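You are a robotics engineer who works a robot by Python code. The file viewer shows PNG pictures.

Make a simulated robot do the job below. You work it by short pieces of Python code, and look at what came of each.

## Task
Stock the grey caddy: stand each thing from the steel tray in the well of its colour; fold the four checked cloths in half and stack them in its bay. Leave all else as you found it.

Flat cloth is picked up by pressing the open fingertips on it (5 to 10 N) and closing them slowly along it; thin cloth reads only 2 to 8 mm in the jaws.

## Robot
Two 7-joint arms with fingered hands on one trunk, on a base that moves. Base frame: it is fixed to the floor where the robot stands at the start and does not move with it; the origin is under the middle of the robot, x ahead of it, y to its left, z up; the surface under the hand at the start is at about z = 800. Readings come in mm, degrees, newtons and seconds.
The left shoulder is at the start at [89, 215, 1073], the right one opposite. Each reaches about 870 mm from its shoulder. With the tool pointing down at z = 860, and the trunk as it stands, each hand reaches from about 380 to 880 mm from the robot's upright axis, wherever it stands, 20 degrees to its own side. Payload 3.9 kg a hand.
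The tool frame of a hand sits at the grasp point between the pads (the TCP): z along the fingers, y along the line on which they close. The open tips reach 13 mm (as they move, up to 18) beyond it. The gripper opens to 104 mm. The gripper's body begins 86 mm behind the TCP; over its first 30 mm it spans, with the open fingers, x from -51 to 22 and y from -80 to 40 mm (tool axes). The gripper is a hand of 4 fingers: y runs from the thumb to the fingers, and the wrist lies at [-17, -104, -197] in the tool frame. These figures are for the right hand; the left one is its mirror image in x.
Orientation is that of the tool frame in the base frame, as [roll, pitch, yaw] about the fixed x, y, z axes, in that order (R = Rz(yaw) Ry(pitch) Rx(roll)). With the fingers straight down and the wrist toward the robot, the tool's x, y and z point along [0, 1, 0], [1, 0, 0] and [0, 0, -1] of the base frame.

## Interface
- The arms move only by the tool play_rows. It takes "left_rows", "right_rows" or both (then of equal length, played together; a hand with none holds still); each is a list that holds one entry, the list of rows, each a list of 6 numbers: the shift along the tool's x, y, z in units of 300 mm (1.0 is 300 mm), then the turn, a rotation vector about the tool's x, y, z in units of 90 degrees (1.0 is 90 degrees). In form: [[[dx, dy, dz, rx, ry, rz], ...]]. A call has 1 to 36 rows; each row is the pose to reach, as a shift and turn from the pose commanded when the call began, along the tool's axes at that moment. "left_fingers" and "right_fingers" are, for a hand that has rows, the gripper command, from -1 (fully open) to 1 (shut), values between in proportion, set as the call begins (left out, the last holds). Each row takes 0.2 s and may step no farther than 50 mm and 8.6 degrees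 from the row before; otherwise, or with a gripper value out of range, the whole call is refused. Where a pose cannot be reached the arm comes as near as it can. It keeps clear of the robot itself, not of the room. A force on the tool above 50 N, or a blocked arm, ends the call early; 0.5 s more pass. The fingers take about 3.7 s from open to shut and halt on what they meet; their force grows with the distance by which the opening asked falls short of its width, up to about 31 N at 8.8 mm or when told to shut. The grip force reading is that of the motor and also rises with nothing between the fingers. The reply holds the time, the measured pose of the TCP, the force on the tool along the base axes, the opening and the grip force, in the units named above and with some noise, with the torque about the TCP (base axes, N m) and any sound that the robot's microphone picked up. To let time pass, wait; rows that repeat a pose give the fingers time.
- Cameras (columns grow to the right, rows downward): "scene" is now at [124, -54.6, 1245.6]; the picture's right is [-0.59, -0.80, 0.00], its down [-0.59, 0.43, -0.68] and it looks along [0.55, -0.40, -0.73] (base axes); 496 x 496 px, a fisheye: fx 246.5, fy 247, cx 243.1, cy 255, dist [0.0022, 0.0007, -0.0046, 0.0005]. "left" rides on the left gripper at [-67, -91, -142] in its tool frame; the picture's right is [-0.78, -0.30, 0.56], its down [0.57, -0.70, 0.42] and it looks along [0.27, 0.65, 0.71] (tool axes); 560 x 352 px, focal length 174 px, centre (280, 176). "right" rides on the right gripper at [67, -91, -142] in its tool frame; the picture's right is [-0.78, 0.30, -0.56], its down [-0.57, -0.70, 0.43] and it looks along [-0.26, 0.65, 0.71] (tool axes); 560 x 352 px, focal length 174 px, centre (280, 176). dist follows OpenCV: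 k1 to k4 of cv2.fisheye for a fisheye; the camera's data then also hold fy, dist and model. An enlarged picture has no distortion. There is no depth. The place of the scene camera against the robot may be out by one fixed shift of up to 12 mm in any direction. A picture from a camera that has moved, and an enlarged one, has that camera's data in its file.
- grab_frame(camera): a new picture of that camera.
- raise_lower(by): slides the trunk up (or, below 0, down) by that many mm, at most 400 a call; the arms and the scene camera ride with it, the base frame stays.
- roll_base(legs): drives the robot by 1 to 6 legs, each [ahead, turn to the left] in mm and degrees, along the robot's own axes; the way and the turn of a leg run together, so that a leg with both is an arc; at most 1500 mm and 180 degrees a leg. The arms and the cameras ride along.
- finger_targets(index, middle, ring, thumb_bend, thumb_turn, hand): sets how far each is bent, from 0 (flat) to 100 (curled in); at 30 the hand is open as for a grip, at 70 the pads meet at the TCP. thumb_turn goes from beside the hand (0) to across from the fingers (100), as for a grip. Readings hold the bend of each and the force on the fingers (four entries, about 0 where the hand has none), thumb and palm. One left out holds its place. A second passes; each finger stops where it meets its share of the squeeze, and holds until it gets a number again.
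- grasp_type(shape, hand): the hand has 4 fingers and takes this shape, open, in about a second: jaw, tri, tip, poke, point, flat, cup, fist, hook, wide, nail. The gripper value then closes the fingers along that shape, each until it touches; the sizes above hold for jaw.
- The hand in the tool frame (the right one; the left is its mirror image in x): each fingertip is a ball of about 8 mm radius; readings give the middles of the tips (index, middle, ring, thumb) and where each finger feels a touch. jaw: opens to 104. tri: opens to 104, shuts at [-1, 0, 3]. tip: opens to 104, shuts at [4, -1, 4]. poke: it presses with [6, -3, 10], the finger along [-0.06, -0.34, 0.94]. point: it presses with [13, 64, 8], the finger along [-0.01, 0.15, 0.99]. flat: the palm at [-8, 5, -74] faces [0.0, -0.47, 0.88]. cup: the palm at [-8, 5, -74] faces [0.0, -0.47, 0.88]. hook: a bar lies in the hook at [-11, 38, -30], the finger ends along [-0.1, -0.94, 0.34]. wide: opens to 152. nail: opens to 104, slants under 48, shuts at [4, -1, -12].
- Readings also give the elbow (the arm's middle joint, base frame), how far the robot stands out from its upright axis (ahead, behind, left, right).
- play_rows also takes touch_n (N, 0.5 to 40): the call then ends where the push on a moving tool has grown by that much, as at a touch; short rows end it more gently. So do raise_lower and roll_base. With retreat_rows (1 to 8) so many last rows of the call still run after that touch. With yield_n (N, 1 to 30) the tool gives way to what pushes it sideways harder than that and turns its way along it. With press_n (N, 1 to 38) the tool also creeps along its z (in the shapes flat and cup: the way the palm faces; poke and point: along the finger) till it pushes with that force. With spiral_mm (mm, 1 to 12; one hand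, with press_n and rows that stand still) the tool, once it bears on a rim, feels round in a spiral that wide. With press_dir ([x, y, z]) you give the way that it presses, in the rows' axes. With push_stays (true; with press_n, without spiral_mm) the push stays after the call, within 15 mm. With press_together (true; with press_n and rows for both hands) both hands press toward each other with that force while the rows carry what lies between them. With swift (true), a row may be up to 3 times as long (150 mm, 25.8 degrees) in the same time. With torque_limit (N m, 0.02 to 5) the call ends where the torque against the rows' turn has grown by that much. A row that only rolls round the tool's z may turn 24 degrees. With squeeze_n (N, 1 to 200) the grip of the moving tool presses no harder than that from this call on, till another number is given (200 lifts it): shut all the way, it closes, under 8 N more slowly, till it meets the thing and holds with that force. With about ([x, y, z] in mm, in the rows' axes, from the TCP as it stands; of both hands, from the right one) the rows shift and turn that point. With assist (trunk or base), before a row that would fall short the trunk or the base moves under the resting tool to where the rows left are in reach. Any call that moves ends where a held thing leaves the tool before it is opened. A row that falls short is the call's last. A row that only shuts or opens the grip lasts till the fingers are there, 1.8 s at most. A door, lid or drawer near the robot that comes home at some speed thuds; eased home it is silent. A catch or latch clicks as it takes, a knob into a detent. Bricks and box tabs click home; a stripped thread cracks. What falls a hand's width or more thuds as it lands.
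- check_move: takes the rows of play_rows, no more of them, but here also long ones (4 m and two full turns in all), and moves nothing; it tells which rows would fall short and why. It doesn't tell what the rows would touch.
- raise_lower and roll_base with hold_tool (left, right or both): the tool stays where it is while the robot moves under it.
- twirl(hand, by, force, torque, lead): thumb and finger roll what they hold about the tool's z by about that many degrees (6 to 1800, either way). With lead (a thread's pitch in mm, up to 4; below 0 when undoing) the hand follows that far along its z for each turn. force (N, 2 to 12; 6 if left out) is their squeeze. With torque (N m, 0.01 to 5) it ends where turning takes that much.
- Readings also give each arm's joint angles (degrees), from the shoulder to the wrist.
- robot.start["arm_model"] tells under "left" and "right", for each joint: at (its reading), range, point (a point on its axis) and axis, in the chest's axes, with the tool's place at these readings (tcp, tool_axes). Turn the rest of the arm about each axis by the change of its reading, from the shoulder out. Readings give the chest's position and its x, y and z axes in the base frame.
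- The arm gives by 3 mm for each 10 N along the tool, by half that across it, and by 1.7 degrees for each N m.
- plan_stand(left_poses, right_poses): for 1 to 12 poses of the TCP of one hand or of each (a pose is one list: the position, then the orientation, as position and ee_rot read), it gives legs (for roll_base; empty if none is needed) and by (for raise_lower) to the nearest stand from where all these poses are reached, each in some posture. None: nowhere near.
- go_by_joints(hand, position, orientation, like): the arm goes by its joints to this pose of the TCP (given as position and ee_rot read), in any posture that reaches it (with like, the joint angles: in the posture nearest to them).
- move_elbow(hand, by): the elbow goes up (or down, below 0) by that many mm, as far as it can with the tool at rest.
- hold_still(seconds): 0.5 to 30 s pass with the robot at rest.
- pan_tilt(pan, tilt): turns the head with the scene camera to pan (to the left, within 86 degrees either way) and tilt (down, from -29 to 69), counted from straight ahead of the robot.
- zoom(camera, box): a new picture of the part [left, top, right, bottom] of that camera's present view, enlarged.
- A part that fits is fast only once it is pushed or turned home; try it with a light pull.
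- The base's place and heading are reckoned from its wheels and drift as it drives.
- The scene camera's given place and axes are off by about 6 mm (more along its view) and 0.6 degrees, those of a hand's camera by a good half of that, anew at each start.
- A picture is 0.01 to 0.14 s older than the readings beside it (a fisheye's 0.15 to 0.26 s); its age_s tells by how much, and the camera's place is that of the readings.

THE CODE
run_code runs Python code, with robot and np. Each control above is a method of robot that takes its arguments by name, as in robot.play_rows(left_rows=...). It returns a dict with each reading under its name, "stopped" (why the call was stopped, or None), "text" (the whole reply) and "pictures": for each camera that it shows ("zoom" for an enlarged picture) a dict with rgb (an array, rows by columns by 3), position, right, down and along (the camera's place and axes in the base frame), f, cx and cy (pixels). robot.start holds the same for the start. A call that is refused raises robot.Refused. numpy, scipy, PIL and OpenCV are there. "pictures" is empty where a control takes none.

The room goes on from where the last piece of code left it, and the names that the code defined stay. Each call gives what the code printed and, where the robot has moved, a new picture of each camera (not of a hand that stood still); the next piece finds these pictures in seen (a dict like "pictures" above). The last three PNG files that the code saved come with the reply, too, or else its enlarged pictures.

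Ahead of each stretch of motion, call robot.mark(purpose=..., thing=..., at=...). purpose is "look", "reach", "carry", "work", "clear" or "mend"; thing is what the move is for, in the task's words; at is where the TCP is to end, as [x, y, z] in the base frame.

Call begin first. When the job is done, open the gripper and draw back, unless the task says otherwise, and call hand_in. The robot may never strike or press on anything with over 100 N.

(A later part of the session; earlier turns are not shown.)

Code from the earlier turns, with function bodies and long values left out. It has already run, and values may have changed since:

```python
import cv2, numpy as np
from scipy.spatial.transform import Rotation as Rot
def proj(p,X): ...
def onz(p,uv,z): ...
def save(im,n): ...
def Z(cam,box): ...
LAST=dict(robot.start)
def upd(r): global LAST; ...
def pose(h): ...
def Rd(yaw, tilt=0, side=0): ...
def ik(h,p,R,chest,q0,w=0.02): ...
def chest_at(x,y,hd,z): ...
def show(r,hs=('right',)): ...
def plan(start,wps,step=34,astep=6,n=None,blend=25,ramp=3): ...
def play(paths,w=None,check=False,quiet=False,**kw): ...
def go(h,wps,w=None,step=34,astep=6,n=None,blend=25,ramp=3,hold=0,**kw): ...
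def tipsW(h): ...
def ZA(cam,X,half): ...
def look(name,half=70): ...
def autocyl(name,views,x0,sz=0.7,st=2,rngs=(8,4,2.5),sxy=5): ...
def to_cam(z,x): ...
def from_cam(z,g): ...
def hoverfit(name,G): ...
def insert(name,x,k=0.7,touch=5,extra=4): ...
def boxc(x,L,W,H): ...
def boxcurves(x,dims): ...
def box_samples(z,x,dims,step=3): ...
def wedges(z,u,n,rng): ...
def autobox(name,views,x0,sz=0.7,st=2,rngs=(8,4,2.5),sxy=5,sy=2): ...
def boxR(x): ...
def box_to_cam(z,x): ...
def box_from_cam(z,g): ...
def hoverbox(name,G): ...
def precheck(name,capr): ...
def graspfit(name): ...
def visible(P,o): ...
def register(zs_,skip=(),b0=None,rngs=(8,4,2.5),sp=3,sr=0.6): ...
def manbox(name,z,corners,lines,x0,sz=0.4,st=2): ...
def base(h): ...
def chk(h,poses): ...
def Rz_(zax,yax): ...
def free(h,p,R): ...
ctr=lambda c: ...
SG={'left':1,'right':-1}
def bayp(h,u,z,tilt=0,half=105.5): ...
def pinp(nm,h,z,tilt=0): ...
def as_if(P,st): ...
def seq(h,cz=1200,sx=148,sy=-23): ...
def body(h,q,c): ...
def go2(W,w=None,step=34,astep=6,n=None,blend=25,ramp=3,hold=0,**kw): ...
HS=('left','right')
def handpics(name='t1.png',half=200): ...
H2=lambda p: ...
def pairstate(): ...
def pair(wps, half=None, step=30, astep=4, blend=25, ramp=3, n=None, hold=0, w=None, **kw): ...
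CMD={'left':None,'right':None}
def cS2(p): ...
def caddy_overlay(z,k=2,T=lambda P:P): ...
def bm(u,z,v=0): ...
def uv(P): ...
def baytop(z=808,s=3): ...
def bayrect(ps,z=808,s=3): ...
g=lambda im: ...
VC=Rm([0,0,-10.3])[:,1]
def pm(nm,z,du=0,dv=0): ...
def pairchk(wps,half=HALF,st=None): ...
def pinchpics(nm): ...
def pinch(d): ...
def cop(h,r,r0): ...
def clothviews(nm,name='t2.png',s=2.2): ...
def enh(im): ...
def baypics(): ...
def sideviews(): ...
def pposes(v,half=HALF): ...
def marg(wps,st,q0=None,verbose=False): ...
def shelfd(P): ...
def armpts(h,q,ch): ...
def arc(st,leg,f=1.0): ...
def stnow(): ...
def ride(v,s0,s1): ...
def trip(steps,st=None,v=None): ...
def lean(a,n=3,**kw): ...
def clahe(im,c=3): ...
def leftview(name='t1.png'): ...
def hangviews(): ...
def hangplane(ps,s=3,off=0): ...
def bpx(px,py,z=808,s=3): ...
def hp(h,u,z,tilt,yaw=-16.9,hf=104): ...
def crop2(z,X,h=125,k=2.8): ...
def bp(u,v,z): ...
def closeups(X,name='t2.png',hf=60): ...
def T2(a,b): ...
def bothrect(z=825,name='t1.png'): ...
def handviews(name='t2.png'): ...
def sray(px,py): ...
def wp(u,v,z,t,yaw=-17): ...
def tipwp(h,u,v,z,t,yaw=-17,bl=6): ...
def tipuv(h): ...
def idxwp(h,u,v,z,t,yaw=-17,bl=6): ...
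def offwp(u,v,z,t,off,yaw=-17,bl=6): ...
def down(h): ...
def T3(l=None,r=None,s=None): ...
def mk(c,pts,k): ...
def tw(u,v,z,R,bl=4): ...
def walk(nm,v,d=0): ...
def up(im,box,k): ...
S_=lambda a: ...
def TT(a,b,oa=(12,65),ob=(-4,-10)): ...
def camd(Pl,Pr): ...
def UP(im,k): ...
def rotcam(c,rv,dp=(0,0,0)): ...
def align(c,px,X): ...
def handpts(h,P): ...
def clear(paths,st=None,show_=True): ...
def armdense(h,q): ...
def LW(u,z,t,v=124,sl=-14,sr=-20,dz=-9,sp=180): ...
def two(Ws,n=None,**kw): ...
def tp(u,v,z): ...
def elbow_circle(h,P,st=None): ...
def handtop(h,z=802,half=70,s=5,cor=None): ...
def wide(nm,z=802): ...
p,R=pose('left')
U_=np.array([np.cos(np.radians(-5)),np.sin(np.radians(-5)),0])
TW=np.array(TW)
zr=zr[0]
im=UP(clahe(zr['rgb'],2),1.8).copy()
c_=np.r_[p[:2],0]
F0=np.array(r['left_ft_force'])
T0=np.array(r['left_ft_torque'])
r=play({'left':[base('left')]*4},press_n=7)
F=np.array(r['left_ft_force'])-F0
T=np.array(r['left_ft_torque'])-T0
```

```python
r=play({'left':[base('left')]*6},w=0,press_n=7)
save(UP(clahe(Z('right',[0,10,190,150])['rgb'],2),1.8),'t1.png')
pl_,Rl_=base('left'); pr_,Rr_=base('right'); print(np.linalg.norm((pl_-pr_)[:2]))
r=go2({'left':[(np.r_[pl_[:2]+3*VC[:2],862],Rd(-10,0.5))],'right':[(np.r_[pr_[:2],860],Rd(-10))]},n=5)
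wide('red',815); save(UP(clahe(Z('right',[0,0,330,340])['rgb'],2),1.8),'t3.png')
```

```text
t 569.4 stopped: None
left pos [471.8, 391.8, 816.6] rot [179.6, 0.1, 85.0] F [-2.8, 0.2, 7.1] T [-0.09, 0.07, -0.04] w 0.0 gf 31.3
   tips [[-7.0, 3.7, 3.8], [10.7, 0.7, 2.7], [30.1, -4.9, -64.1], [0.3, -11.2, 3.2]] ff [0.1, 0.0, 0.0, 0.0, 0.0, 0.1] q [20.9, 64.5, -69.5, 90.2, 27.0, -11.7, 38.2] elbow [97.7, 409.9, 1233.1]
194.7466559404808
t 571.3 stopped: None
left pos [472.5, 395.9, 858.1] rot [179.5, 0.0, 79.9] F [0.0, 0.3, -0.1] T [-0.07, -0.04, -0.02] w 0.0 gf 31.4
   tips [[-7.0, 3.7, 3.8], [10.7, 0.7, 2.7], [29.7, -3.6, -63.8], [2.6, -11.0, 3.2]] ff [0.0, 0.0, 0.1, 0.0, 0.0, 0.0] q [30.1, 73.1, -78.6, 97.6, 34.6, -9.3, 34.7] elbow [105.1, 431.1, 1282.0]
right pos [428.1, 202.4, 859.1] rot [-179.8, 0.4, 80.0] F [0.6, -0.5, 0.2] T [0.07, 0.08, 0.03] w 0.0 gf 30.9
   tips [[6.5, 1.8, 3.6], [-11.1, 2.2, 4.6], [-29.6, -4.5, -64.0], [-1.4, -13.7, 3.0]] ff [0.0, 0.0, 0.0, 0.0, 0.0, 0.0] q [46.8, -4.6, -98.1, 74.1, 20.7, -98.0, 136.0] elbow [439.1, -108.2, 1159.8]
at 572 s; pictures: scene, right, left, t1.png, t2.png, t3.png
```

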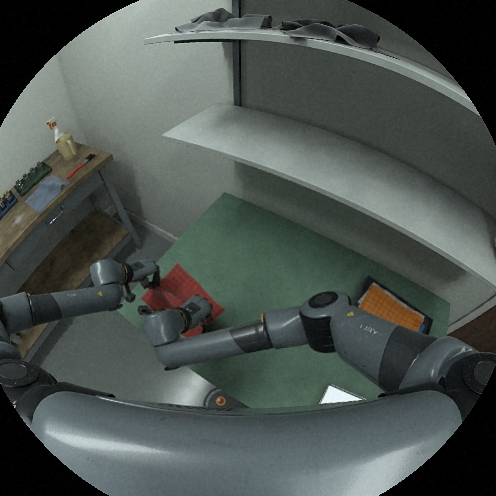

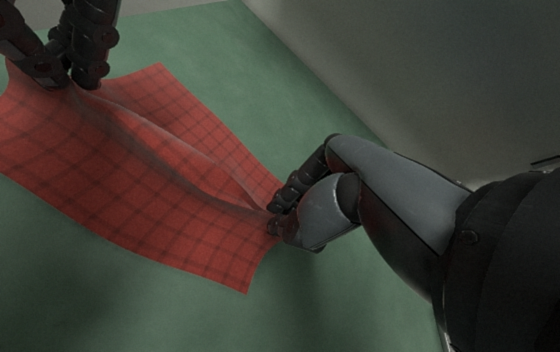

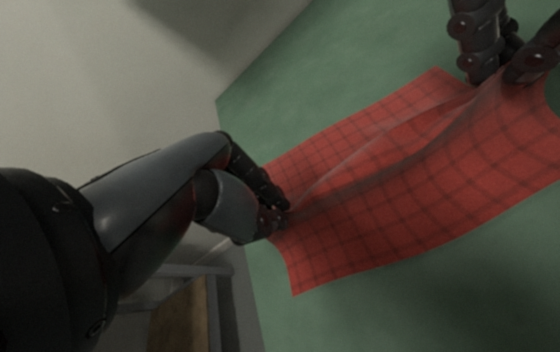

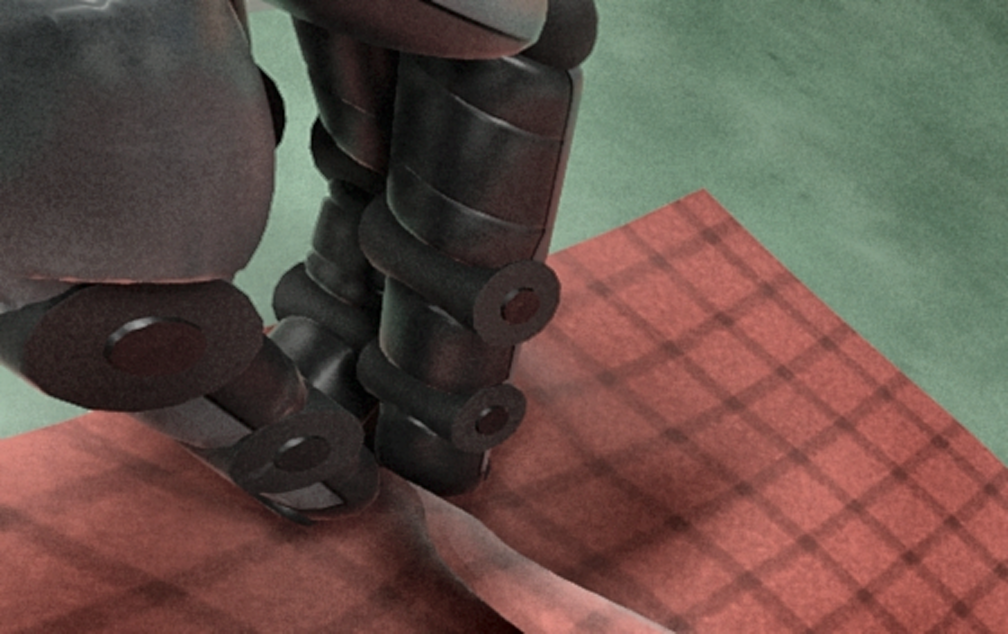

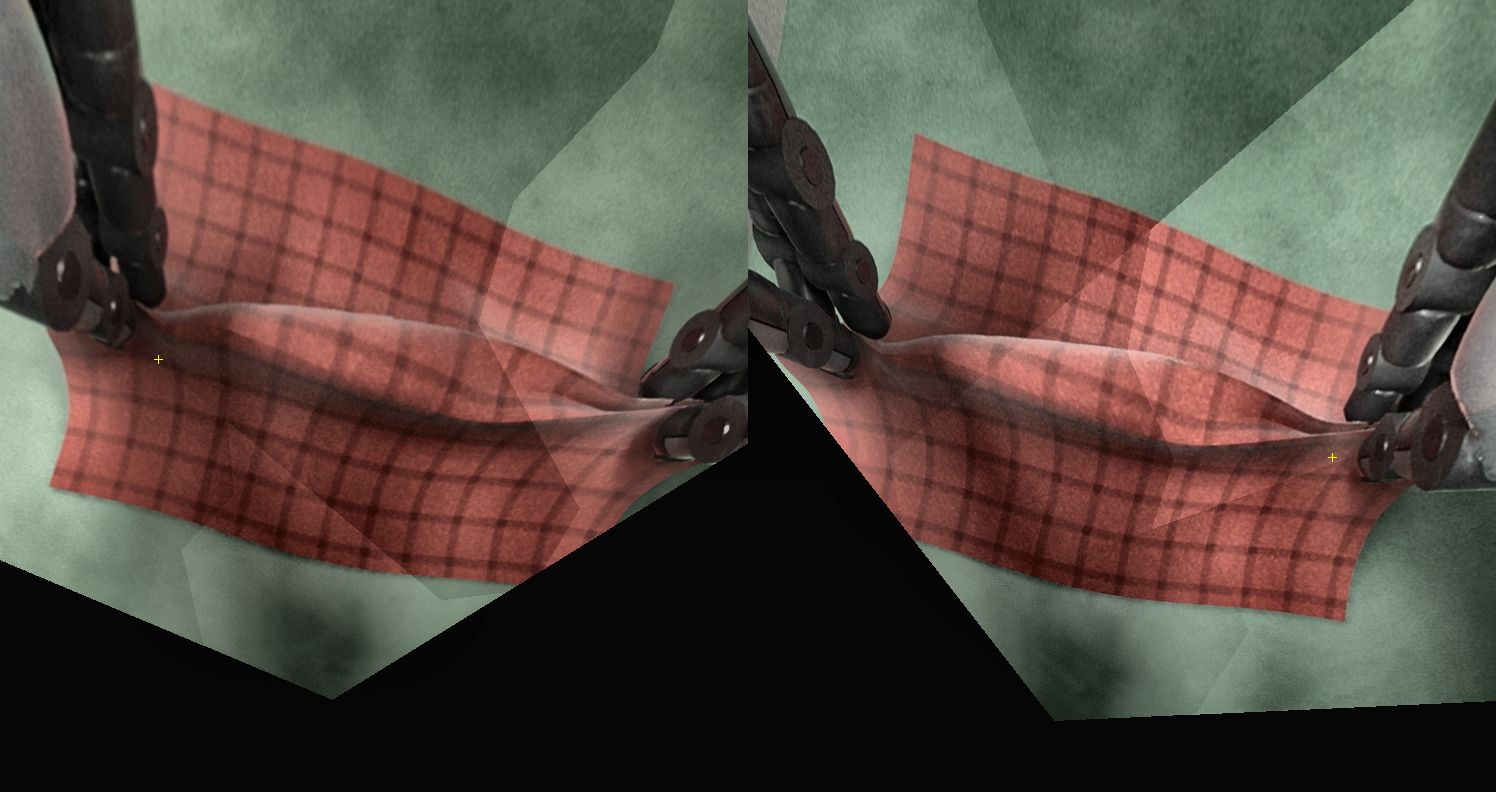

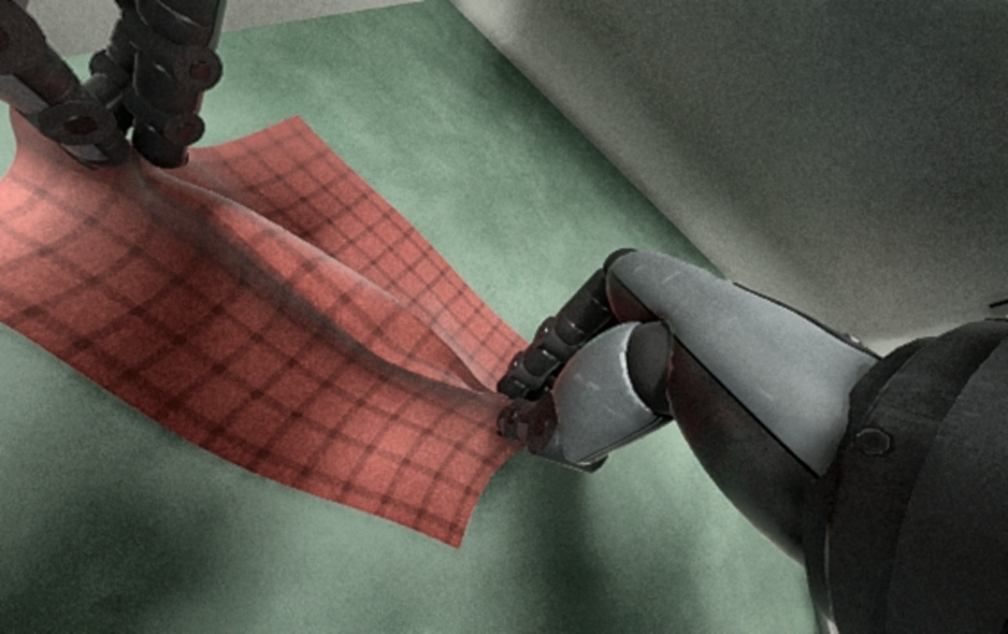

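```python
sN=stnow(); LEG=[75,-53.6]; sF=arc(sN,LEG); print(np.round(sF,1))
m,yw,hf=pairstate(); print(m,yw,hf)
PRE=(np.array([428,325,955.]),20,3)
trip([('go',np.array([445,305,915.]),0,1),('go',)+PRE,('roll',LEG),('go',bm(-60,975,270),-22,6),('go',bm(-40,975,10),-16,4),('go',bm(70,852,5),-16,-10)],v=(m,yw,0))
for P in ((bp(68,-92,838),Rd(-16,-10)),(bp(68,-92,838),Rd(-16,-16))):
    q,ep,er=ik('right',P[0],P[1],chest_at(*sF),np.array([53,21,-80,53,38,-47,34.])); print(q.round(),ep,er)
```

```text
[ 205.8  -86.3  -30.  1364.3]
[450.3  299.15 858.6 ] -12.92323234877005 99.26430627370544
go [445. 305. 915.] 0 clear {'left': 413, 'right': 188} {'left': (0.0, 'j4:34', [17, 83, -63, 110, 25, -16, 50]), 'right': (0.0, 'j6:14', [52, 4, -96, 90, 19, -100, 129])}
go [428. 325. 955.] 20 clear {'left': 436, 'right': 147} {'left': (0.0, 'j4:23', [-13, 88, -36, 120, 4, -26, 80]), 'right': (0.0, 'j6:24', [60, 10, -97, 97, 18, -90, 115])}
roll -> [ 205.8  -86.3  -30.  1364.3] pair [708. -82. 955.] -33.6 bay [-78.8 334.1 955. ] clear {'left': 68, 'right': 139}
go [ 710. -144.  975.] -22 clear {'left': 71, 'right': 122} {'left': (0.0, 'j4:16', [-9, 78, -38, 128, 0, -49, 85]), 'right': (0.0, 'j6:38', [64, 26, -98, 105, 15, -76, 106])}
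go [ 658. -399.  975.] -16 clear {'left': 81, 'right': 117} {'left': (0.0, 'j6:28', [25, 30, -60, 108, -4, -86, 83]), 'right': (0.0, 'j4:34', [64, 65, -100, 109, 14, -38, 91])}
go [ 763. -434.  852.] -16 clear {'left': 86, 'right': 95} {'left': (0.0, 'j2:40', [39, 18, -58, 62, 18, -62, 71]), 'right': (0.0, 'j3:41', [67, 26, -106, 52, 71, -27, 47])}
[ 51.  21. -72.  46.  51. -38.  32.] 0.004671433488052955 0.0015202231209277143
[ 56.  12. -70.  30.  62. -42.  19.] 0.03566445164958362 0.009375751461162932
at 572 s; pictures: none, as the robot has not moved
```

```python
def pairp(wps,half,dz,step=30,astep=4,blend=25,ramp=3,n=None):
    m,yaw,h0=pairstate(); Rs={h:base(h)[1] for h in HS}
    tl=np.degrees(np.arcsin(np.mean([Rs[h][2,1] for h in HS]))); R0=Rd(yaw,tl)
    W=[(np.array(v[0],float),Rd(v[1],v[2] if len(v)>2 else 0))+tuple(v[3:4]) for v in wps]
    ps=plan((m,R0),W,step,astep,n,blend,ramp); out={}
    for h in HS:
        o=lambda p,R: p+SG[h]*(half*R[:,0]+np.array([0,0,dz/2]))
        e=base(h)[0]-o(m,R0); er=Rot.from_matrix(Rs[h]@R0.T).as_rotvec(); N=len(ps); L=[]
        for i,(p,R) in enumerate(ps):
            k=max(0,1-(i+1)/min(N,7)); L.append((o(p,R)+k*e,Rot.from_rotvec(k*er).as_matrix()@R))
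        out[h]=L
    return out
PRE=(np.array([426,322,952.]),27,4)
PP=pairp([(np.array([447,302,915.]),-5,1),PRE],100.5,14,astep=3.5)
print(len(PP['left']),[round(camd(a,b)[0]) for a,b in zip(PP['left'],PP['right'])])
robot.mark(purpose='work',thing='red checked cloth',at=[float(x) for x in PP['right'][-1][0]])
r=play(PP)
c=(pose('left')[0]+pose('right')[0])/2-[0,0,60]
save(UP(clahe(ZA('scene',c,50)['rgb'],2),2),'t1.png')
save(UP(clahe(Z('right',[30,50,330,320])['rgb'],2),1.8),'t2.png'); save(UP(clahe(Z('left',[230,50,530,320])['rgb'],2),1.8),'t3.png')
```

```text
15 [65, 66, 66, 66, 67, 68, 68, 68, 68, 68, 68, 68, 68, 68, 68]
t 575.5 stopped: None
left pos [381.1, 411.1, 959.9] rot [176.1, 0.0, 116.7] F [0.8, -0.6, 0.0] T [-0.05, 0.02, -0.02] w 0.0 gf 31.4
   tips [[-6.8, 4.3, 5.0], [11.3, 0.2, 1.7], [29.7, -3.6, -63.8], [0.8, -9.9, 2.6]] ff [0.0, 0.0, 0.0, 0.0, 0.1, 0.0] q [-20.1, 85.7, -30.6, 124.3, -1.1, -33.9, 85.7] elbow [-29.0, 402.9, 1327.0]
right pos [471.8, 233.3, 944.9] rot [176.3, 0.0, 116.8] F [-0.1, 0.2, 0.3] T [0.08, 0.08, 0.05] w 0.0 gf 30.9
   tips [[6.5, 1.8, 3.6], [-11.1, 2.2, 4.6], [-29.6, -4.5, -64.0], [-1.4, -13.7, 3.0]] ff [0.0, 0.1, 0.0, 0.1, 0.0, 0.0] q [61.6, 11.6, -99.0, 95.7, 16.8, -83.0, 111.3] elbow [525.0, -136.9, 1223.8]
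at 576 s; pictures: scene, right, left, t1.png, t2.png, t3.png
```

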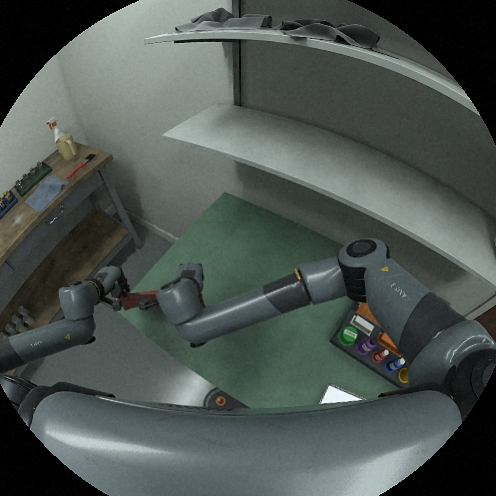

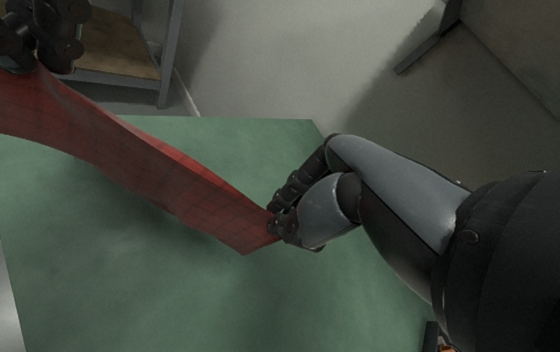

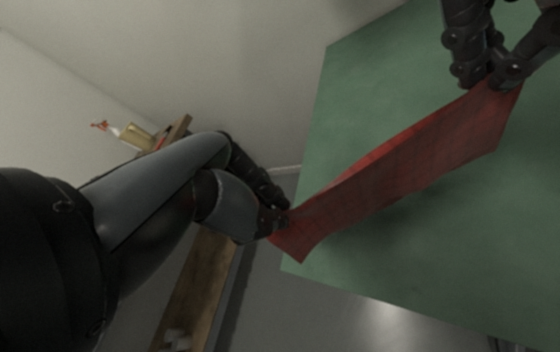

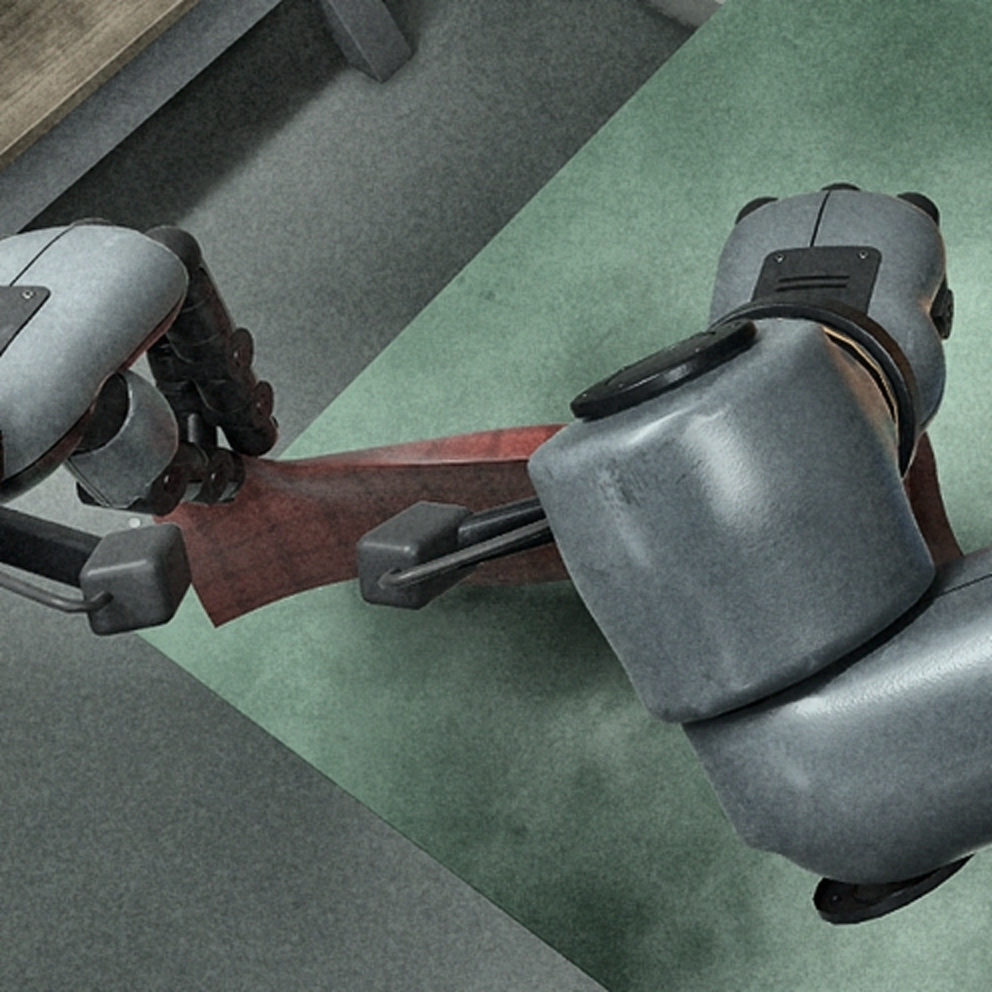

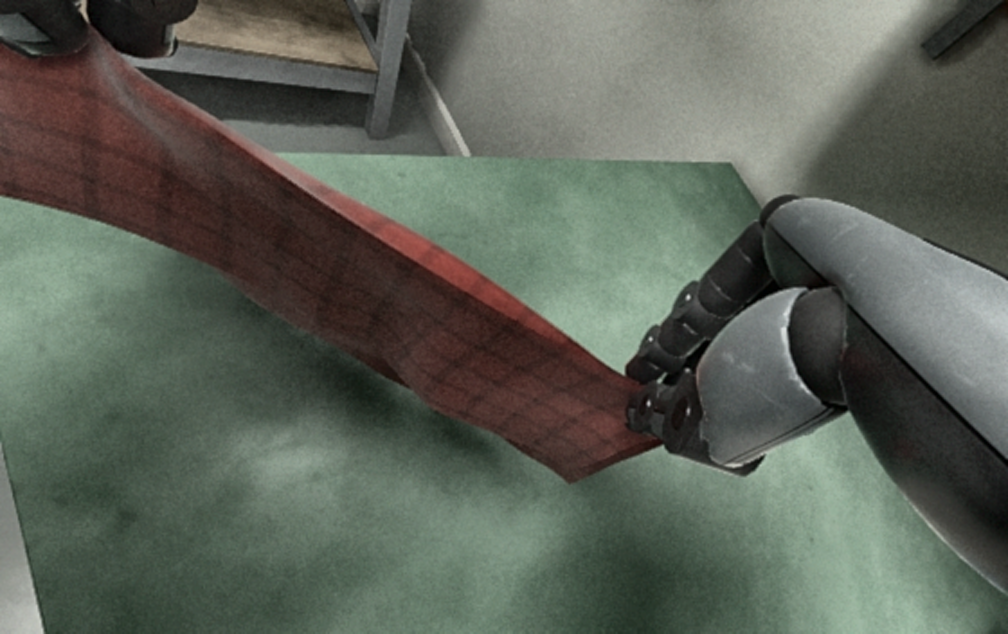

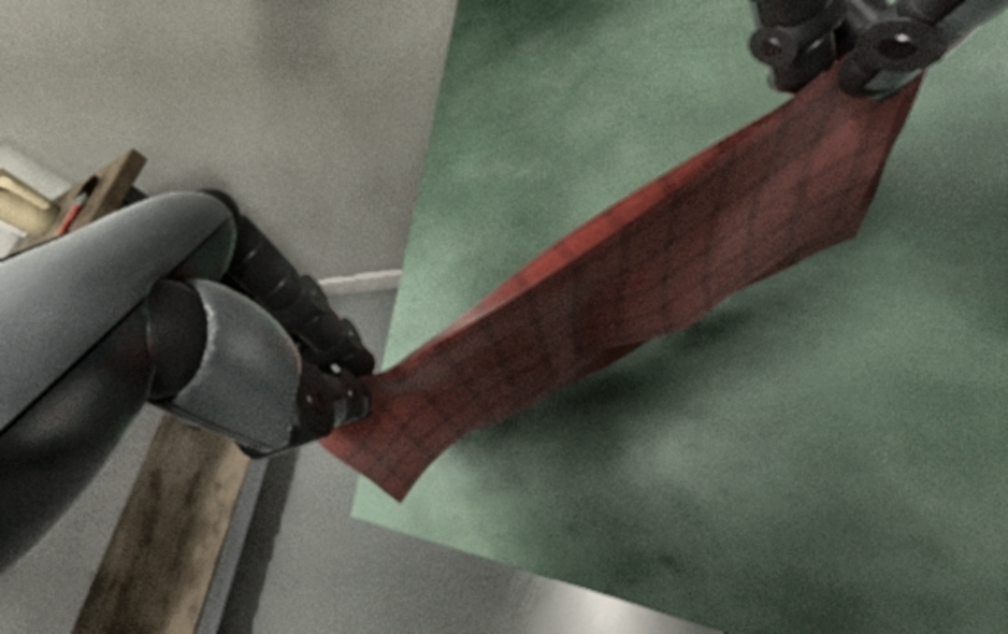

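```python
trip([('roll',LEG)])
robot.mark(purpose='carry',thing='red checked cloth',at=[float(x) for x in bp(68,-92,845)])
r=upd(robot.roll_base(legs=[LEG])); CMD['left']=CMD['right']=None; show(r,HS); print(stnow(),LAST['robot x, y, heading'])
print([uv(pose(h)[0]) for h in HS])
save(clahe(baytop(830),1.5),'t1.png')
c=(pose('left')[0]+pose('right')[0])/2-[0,0,60]
save(UP(clahe(ZA('scene',c,50)['rgb'],2),2),'t2.png')
```

```text
roll -> [ 205.9  -86.3  -30.  1364. ] pair [705. -82. 952.] -26.7 bay [-81.9 332.6 952.5] clear {'left': 86, 'right': 133}
t 579.3 stopped: None
left pos [750.3, 3.9, 959.6] rot [176.1, 0.1, 62.6] F [-0.4, -1.1, -0.2] T [-0.11, 0.02, 0.01] w 0.0 gf 31.0
   tips [[-6.8, 4.5, 4.9], [10.6, 1.6, 1.7], [29.7, -3.6, -63.8], [2.5, -9.7, 3.5]] ff [0.1, 0.0, 0.0, 0.0, 0.0, 0.0] q [-20.1, 85.7, -30.5, 124.3, -1.0, -33.9, 85.7] elbow [504.0, 330.0, 1327.0]
right pos [659.5, -174.0, 945.4] rot [176.4, 0.0, 63.2] F [0.5, 0.8, 0.6] T [0.11, 0.02, 0.05] w 0.0 gf 31.4
   tips [[6.5, 1.8, 3.6], [-11.1, 2.2, 4.6], [-29.6, -4.5, -64.0], [-1.4, -13.7, 3.0]] ff [0.1, 0.0, 0.0, 0.1, 0.1, 0.1] q [61.6, 11.7, -98.9, 95.9, 16.8, -82.7, 110.9] elbow [391.0, -435.1, 1223.8]
(205.5, -85.6, np.float64(-30.46554491945988), 1364.1) [204.4, -85.2, -30.7]
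[array([-61.7, 427.8, 959.6]), array([-100.3,  231.9,  945.4])]
at 580 s; pictures: scene, right, left, t1.png, t2.png
```

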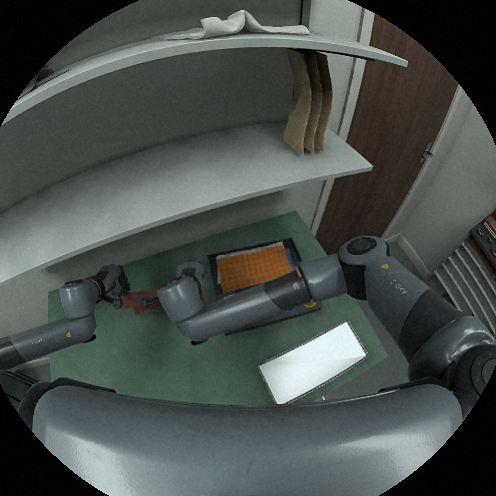

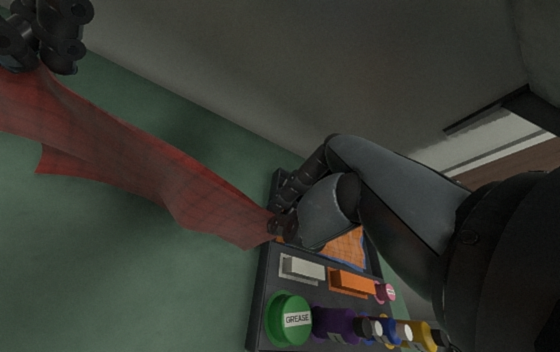

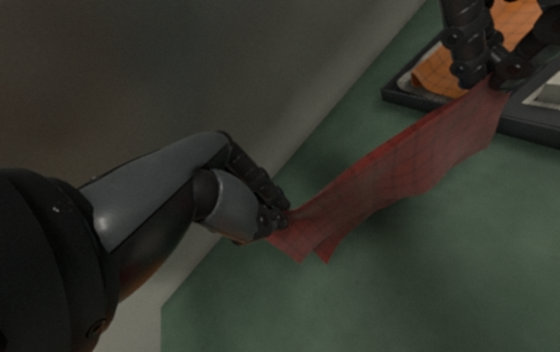

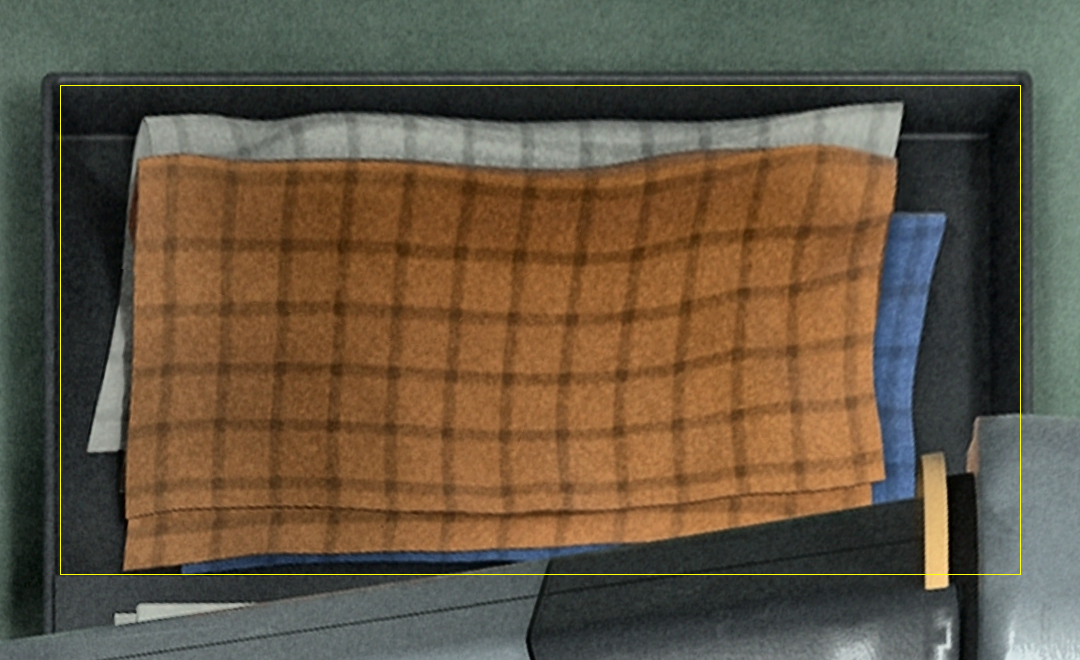

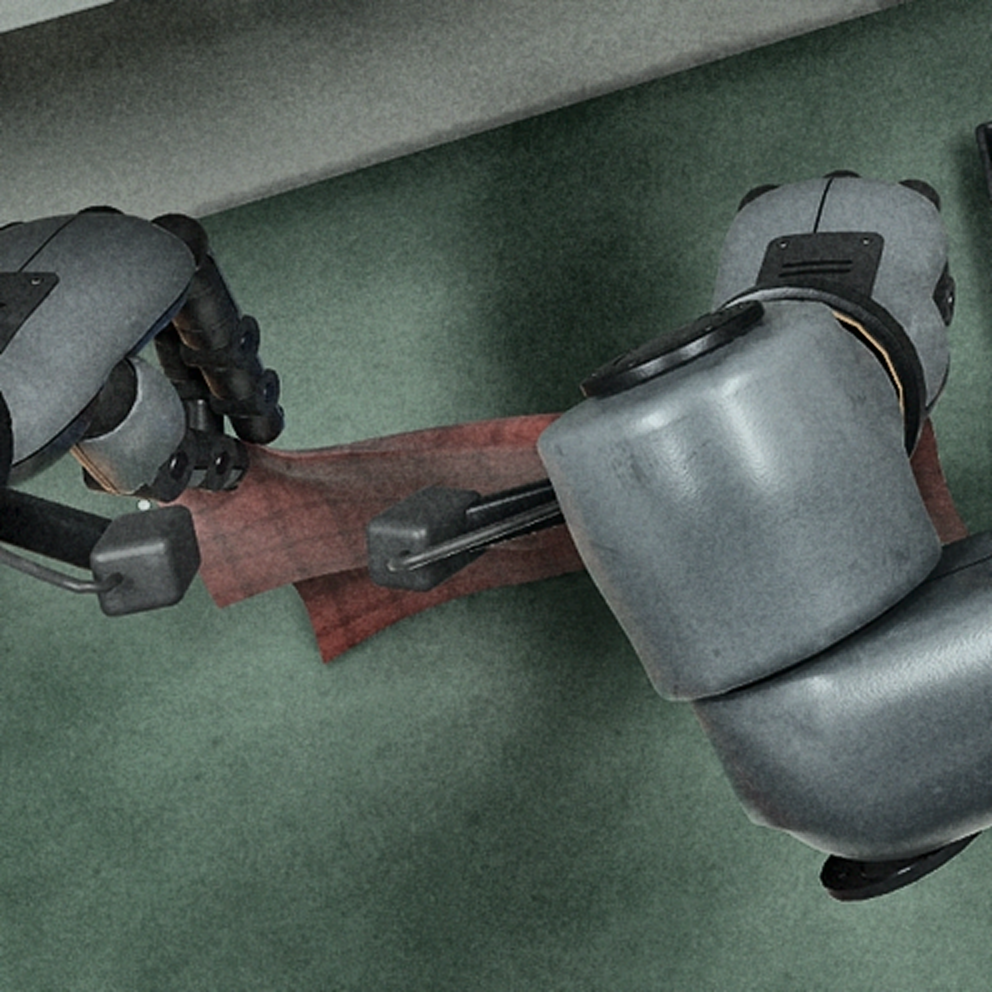

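```python
zs0=ZA('scene',c+[0,-30,0],62); zl0=Z('left',[230,20,560,300]); zr0=Z('right',[0,40,400,330])
save(UP(clahe(zs0['rgb'],2),2),'t1.png'); save(UP(clahe(zl0['rgb'],2),1.8),'t2.png'); save(UP(clahe(zr0['rgb'],2),1.8),'t3.png')
```

```text
at 580 s; pictures: t1.png, t2.png, t3.png
```

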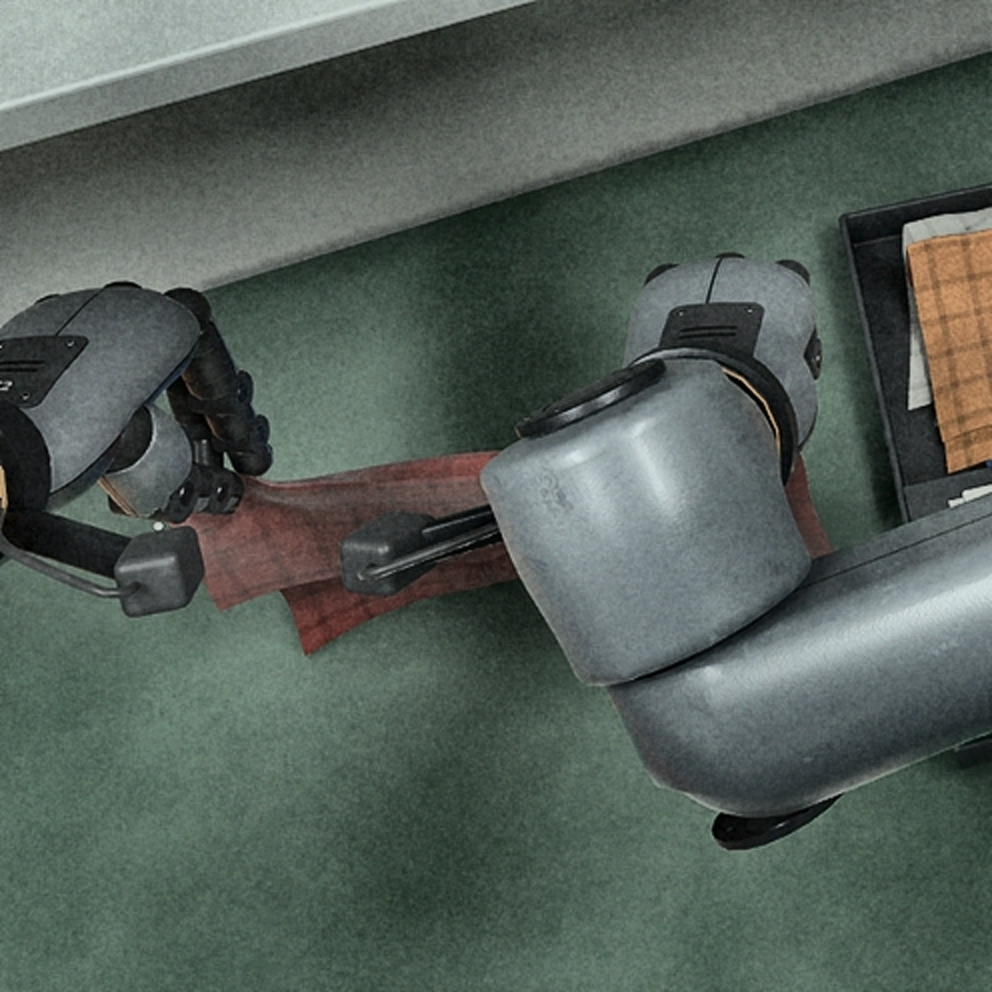

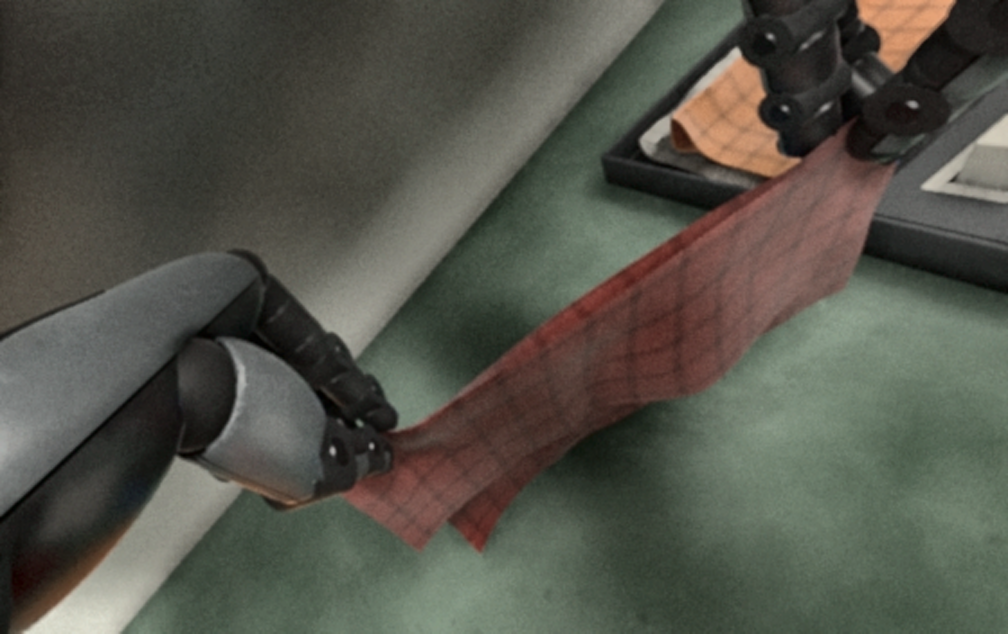

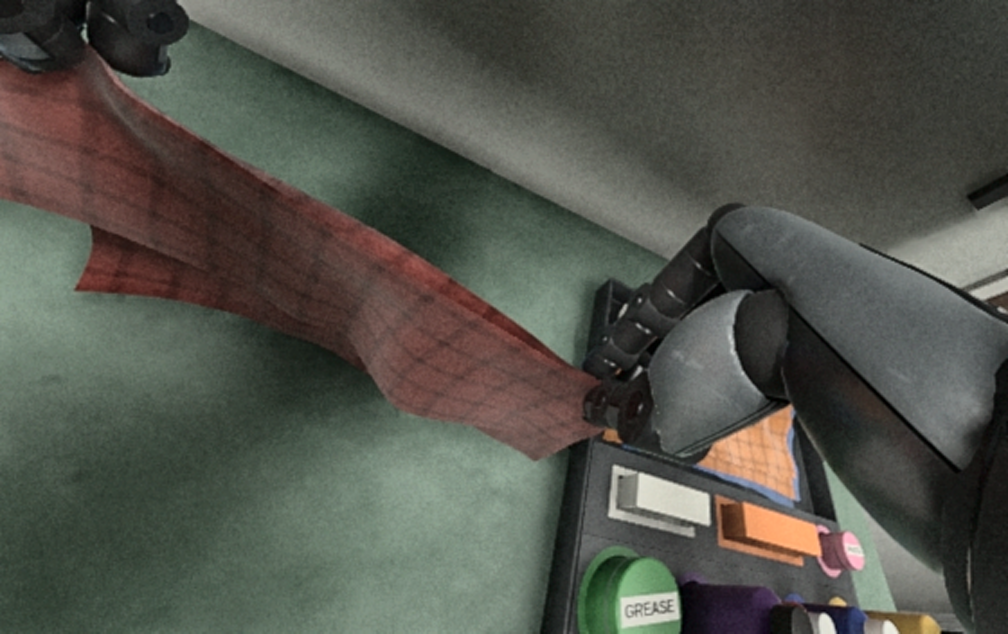

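```python
zr=zr0
XC=onz(zr,np.array((612,281))/1.8,830); XF=onz(zr,np.array((76,290))/1.8,803); print(uv(XC),uv(XF))
zl,a,e=align(zl0,np.array([(603,157),(482,552)])/1.8,[XC,XF]); print(a,e)
zs,a,e=align(cS2(zs0),np.array([(841,215),(306,656)])/2,[XC,XF]); print(a,e)
m,yw,hf=pairstate(); Ux=Rd(yw)[:,1]; Vx=Rd(yw)[:,0]
def loc(t):
    P=bp(*t[0])-m; return np.round([P@Ux,P@Vx,t[0][2]]),t[1]
print('far L',loc(T3(l=(482,552),r=(76,290),s=(306,656))))
print('near L',loc(T3(l=(421,550),s=(220,611))))
print('near R',loc(T3(l=(846,286),r=(536,461))))
print('near mid',loc(T3(l=(700,392),r=(400,410))))
print('unaligned left',uv(onz(zl0,np.array((482,552))/1.8,803)),uv(onz(cS2(zs0),np.array((306,656))/2,803)))
```

```text
[ 71.5 171.8 830. ] [-92.  460.1 803. ]
[1.17 2.37 0.2 ] 1.4
[ 0.73  0.51 -0.07] 1.2
far L (array([-36., 125., 805.]), [1.5, 0.0, 1.4])
near L (array([-28., 149., 845.]), [1.3, 1.3])
near R (array([ -10., -123.,  832.]), [0.1, 0.1])
near mid (array([-27., -34., 850.]), [0.9, 0.9])
unaligned left [-76.7 456.6 803. ] [-83.3 454.4 803. ]
at 580 s; pictures: none, as the robot has not moved
```

```python
PP=pairp([(bm(-62,988,285),-23,6),(bm(-40,992,120),-17,6),(bm(-34,982,-2),-16,4)],101,3,step=28,blend=40)
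clear(PP); r=play(PP,check=True)
```

```text
l [-60 424 963] hand 111 arm 83 cam 135 ep 0 j4:19 | r [-98 227 950] hand 125 arm 143 cam 155 ep 0 j6:32 | cams 68
l [-57 414 971] hand 103 arm 78 cam 128 ep 0 j4:17 | r [-91 216 960] hand 115 arm 135 cam 146 ep 0 j6:33 | cams 68
l [-53 396 982] hand 92 arm 71 cam 118 ep 0 j4:15 | r [-81 197 973] hand 102 arm 126 cam 135 ep 0 j6:35 | cams 68
l [-49 373 990] hand 84 arm 68 cam 112 ep 0 j4:13 | r [-72 173 982] hand 93 arm 119 cam 127 ep 0 j6:37 | cams 68
l [-47 348 992] hand 82 arm 68 cam 110 ep 0 j4:13 | r [-66 148 986] hand 89 arm 115 cam 123 ep 0 j4:36 | cams 68
l [-45 323 992] hand 82 arm 70 cam 111 ep 0 j4:14 | r [-61 122 987] hand 87 arm 113 cam 122 ep 0 j4:34 | cams 68
l [-43 297 992] hand 83 arm 71 cam 111 ep 0 j4:15 | r [-56  96 989] hand 86 arm 111 cam 120 ep 0 j4:32 | cams 68
l [-41 272 992] hand 82 arm 73 cam 111 ep 0 j4:16 | r [-51  70 989] hand 85 arm 109 cam 120 ep 0 j4:32 | cams 68
l [-40 246 993] hand 82 arm 74 cam 111 ep 0 j4:19 | r [-46  44 990] hand 85 arm 108 cam 119 ep 0 j4:31 | cams 68
l [-38 220 992] hand 82 arm 76 cam 112 ep 0 j4:21 | r [-42  18 989] hand 85 arm 107 cam 119 ep 0 j4:31 | cams 68
l [-37 194 991] hand 83 arm 77 cam 113 ep 0 j4:24 | r [-40  -8 988] hand 86 arm 107 cam 120 ep 0 j4:32 | cams 68
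l [-36 168 989] hand 85 arm 79 cam 114 ep 0 j4:28 | r [-38 -34 986] hand 88 arm 108 cam 122 ep 0 j4:32 | cams 68
l [-35 143 987] hand 87 arm 80 cam 116 ep 0 j6:29 | r [-37 -59 984] hand 90 arm 108 cam 123 ep 0 j4:33 | cams 68
l [-34 121 985] hand 89 arm 81 cam 118 ep 0 j6:28 | r [-35 -81 982] hand 92 arm 109 cam 125 ep 0 j4:34 | cams 68
l [-34 108 984] hand 89 arm 82 cam 119 ep 0 j6:27 | r [-34 -94 981] hand 93 arm 109 cam 126 ep 0 j4:35 | cams 68
l [-34 104 984] hand 90 arm 83 cam 119 ep 0 j6:27 | r [-34 -98 980] hand 93 arm 110 cam 126 ep 0 j4:35 | cams 68
every row is in reach
left fingertips at the last pose, as now bent (base frame): [[691.0, -323.0, 979.0], [693.0, -305.0, 981.0], [689.0, -284.0, 1047.0], [680.0, -311.0, 980.0]]
right fingertips at the last pose, as now bent (base frame): [[637.0, -503.0, 976.0], [632.0, -521.0, 976.0], [616.0, -536.0, 1043.0], [620.0, -507.0, 976.0]]
at 580 s; pictures: scene
```

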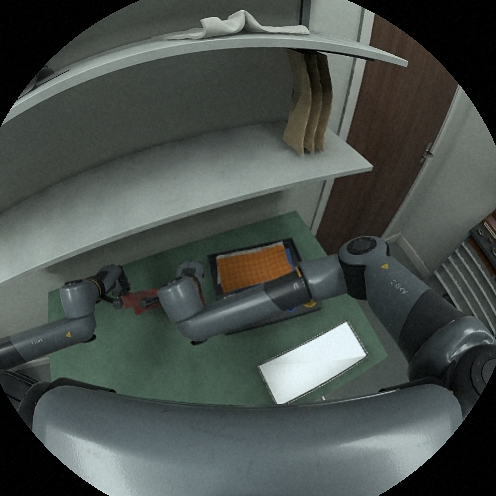

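```python
PP=pairp([(bm(-72,986,288),-21,10),(bm(-48,992,120),-17,10),(bm(-34,982,-2),-16,5)],101,3,step=28,blend=40)
ch=chest_at(*stnow()); q=np.array(LAST['left_joint angles'],float); cl=[]
for P in PP['left']:
    q,_,_=ik('left',P[0],P[1],ch,q); cl.append(int(shelfd(armpts('left',q,ch)).min()))
print(cl)
assert min(cl)>75
r=play(PP)
c=(pose('left')[0]+pose('right')[0])/2-[0,0,70]
zs0=ZA('scene',c,55); zl0=Z('left',[230,20,560,320]); zr0=Z('right',[0,30,360,330])
save(UP(g(zs0['rgb']),2),'t1.png'); save(UP(g(zl0['rgb']),1.8),'t2.png'); save(UP(g(zr0['rgb']),1.8),'t3.png')
```

```text
[86, 87, 91, 95, 94, 95, 96, 96, 97, 97, 94, 92, 90, 88, 87, 86]
t 583.9 stopped: None
left pos [687.8, -316.4, 982.9] rot [175.1, -0.1, 74.0] F [-0.3, -1.6, -0.2] T [-0.08, 0.0, 0.01] w 0.0 gf 30.8
   tips [[-6.8, 4.5, 4.9], [11.0, -0.2, 2.3], [29.7, -3.6, -63.8], [2.5, -9.7, 3.5]] ff [0.1, 0.0, 0.0, 0.1, 0.0, 0.1] q [25.1, 25.9, -57.9, 105.5, -6.6, -87.2, 79.9] elbow [552.1, 76.9, 1127.1]
right pos [633.2, -509.5, 979.3] rot [175.1, -0.2, 74.0] F [0.8, 1.3, 0.3] T [0.06, 0.08, 0.02] w 0.0 gf 30.9
   tips [[6.5, 1.8, 3.6], [-11.1, 2.2, 4.6], [-29.6, -4.5, -64.0], [-1.4, -13.7, 3.0]] ff [0.0, 0.0, 0.1, 0.1, 0.0, 0.0] q [67.1, 64.5, -103.7, 107.9, 13.6, -36.1, 93.8] elbow [233.8, -603.1, 1346.0]
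at 584 s; pictures: scene, right, left, t1.png, t2.png, t3.png
```

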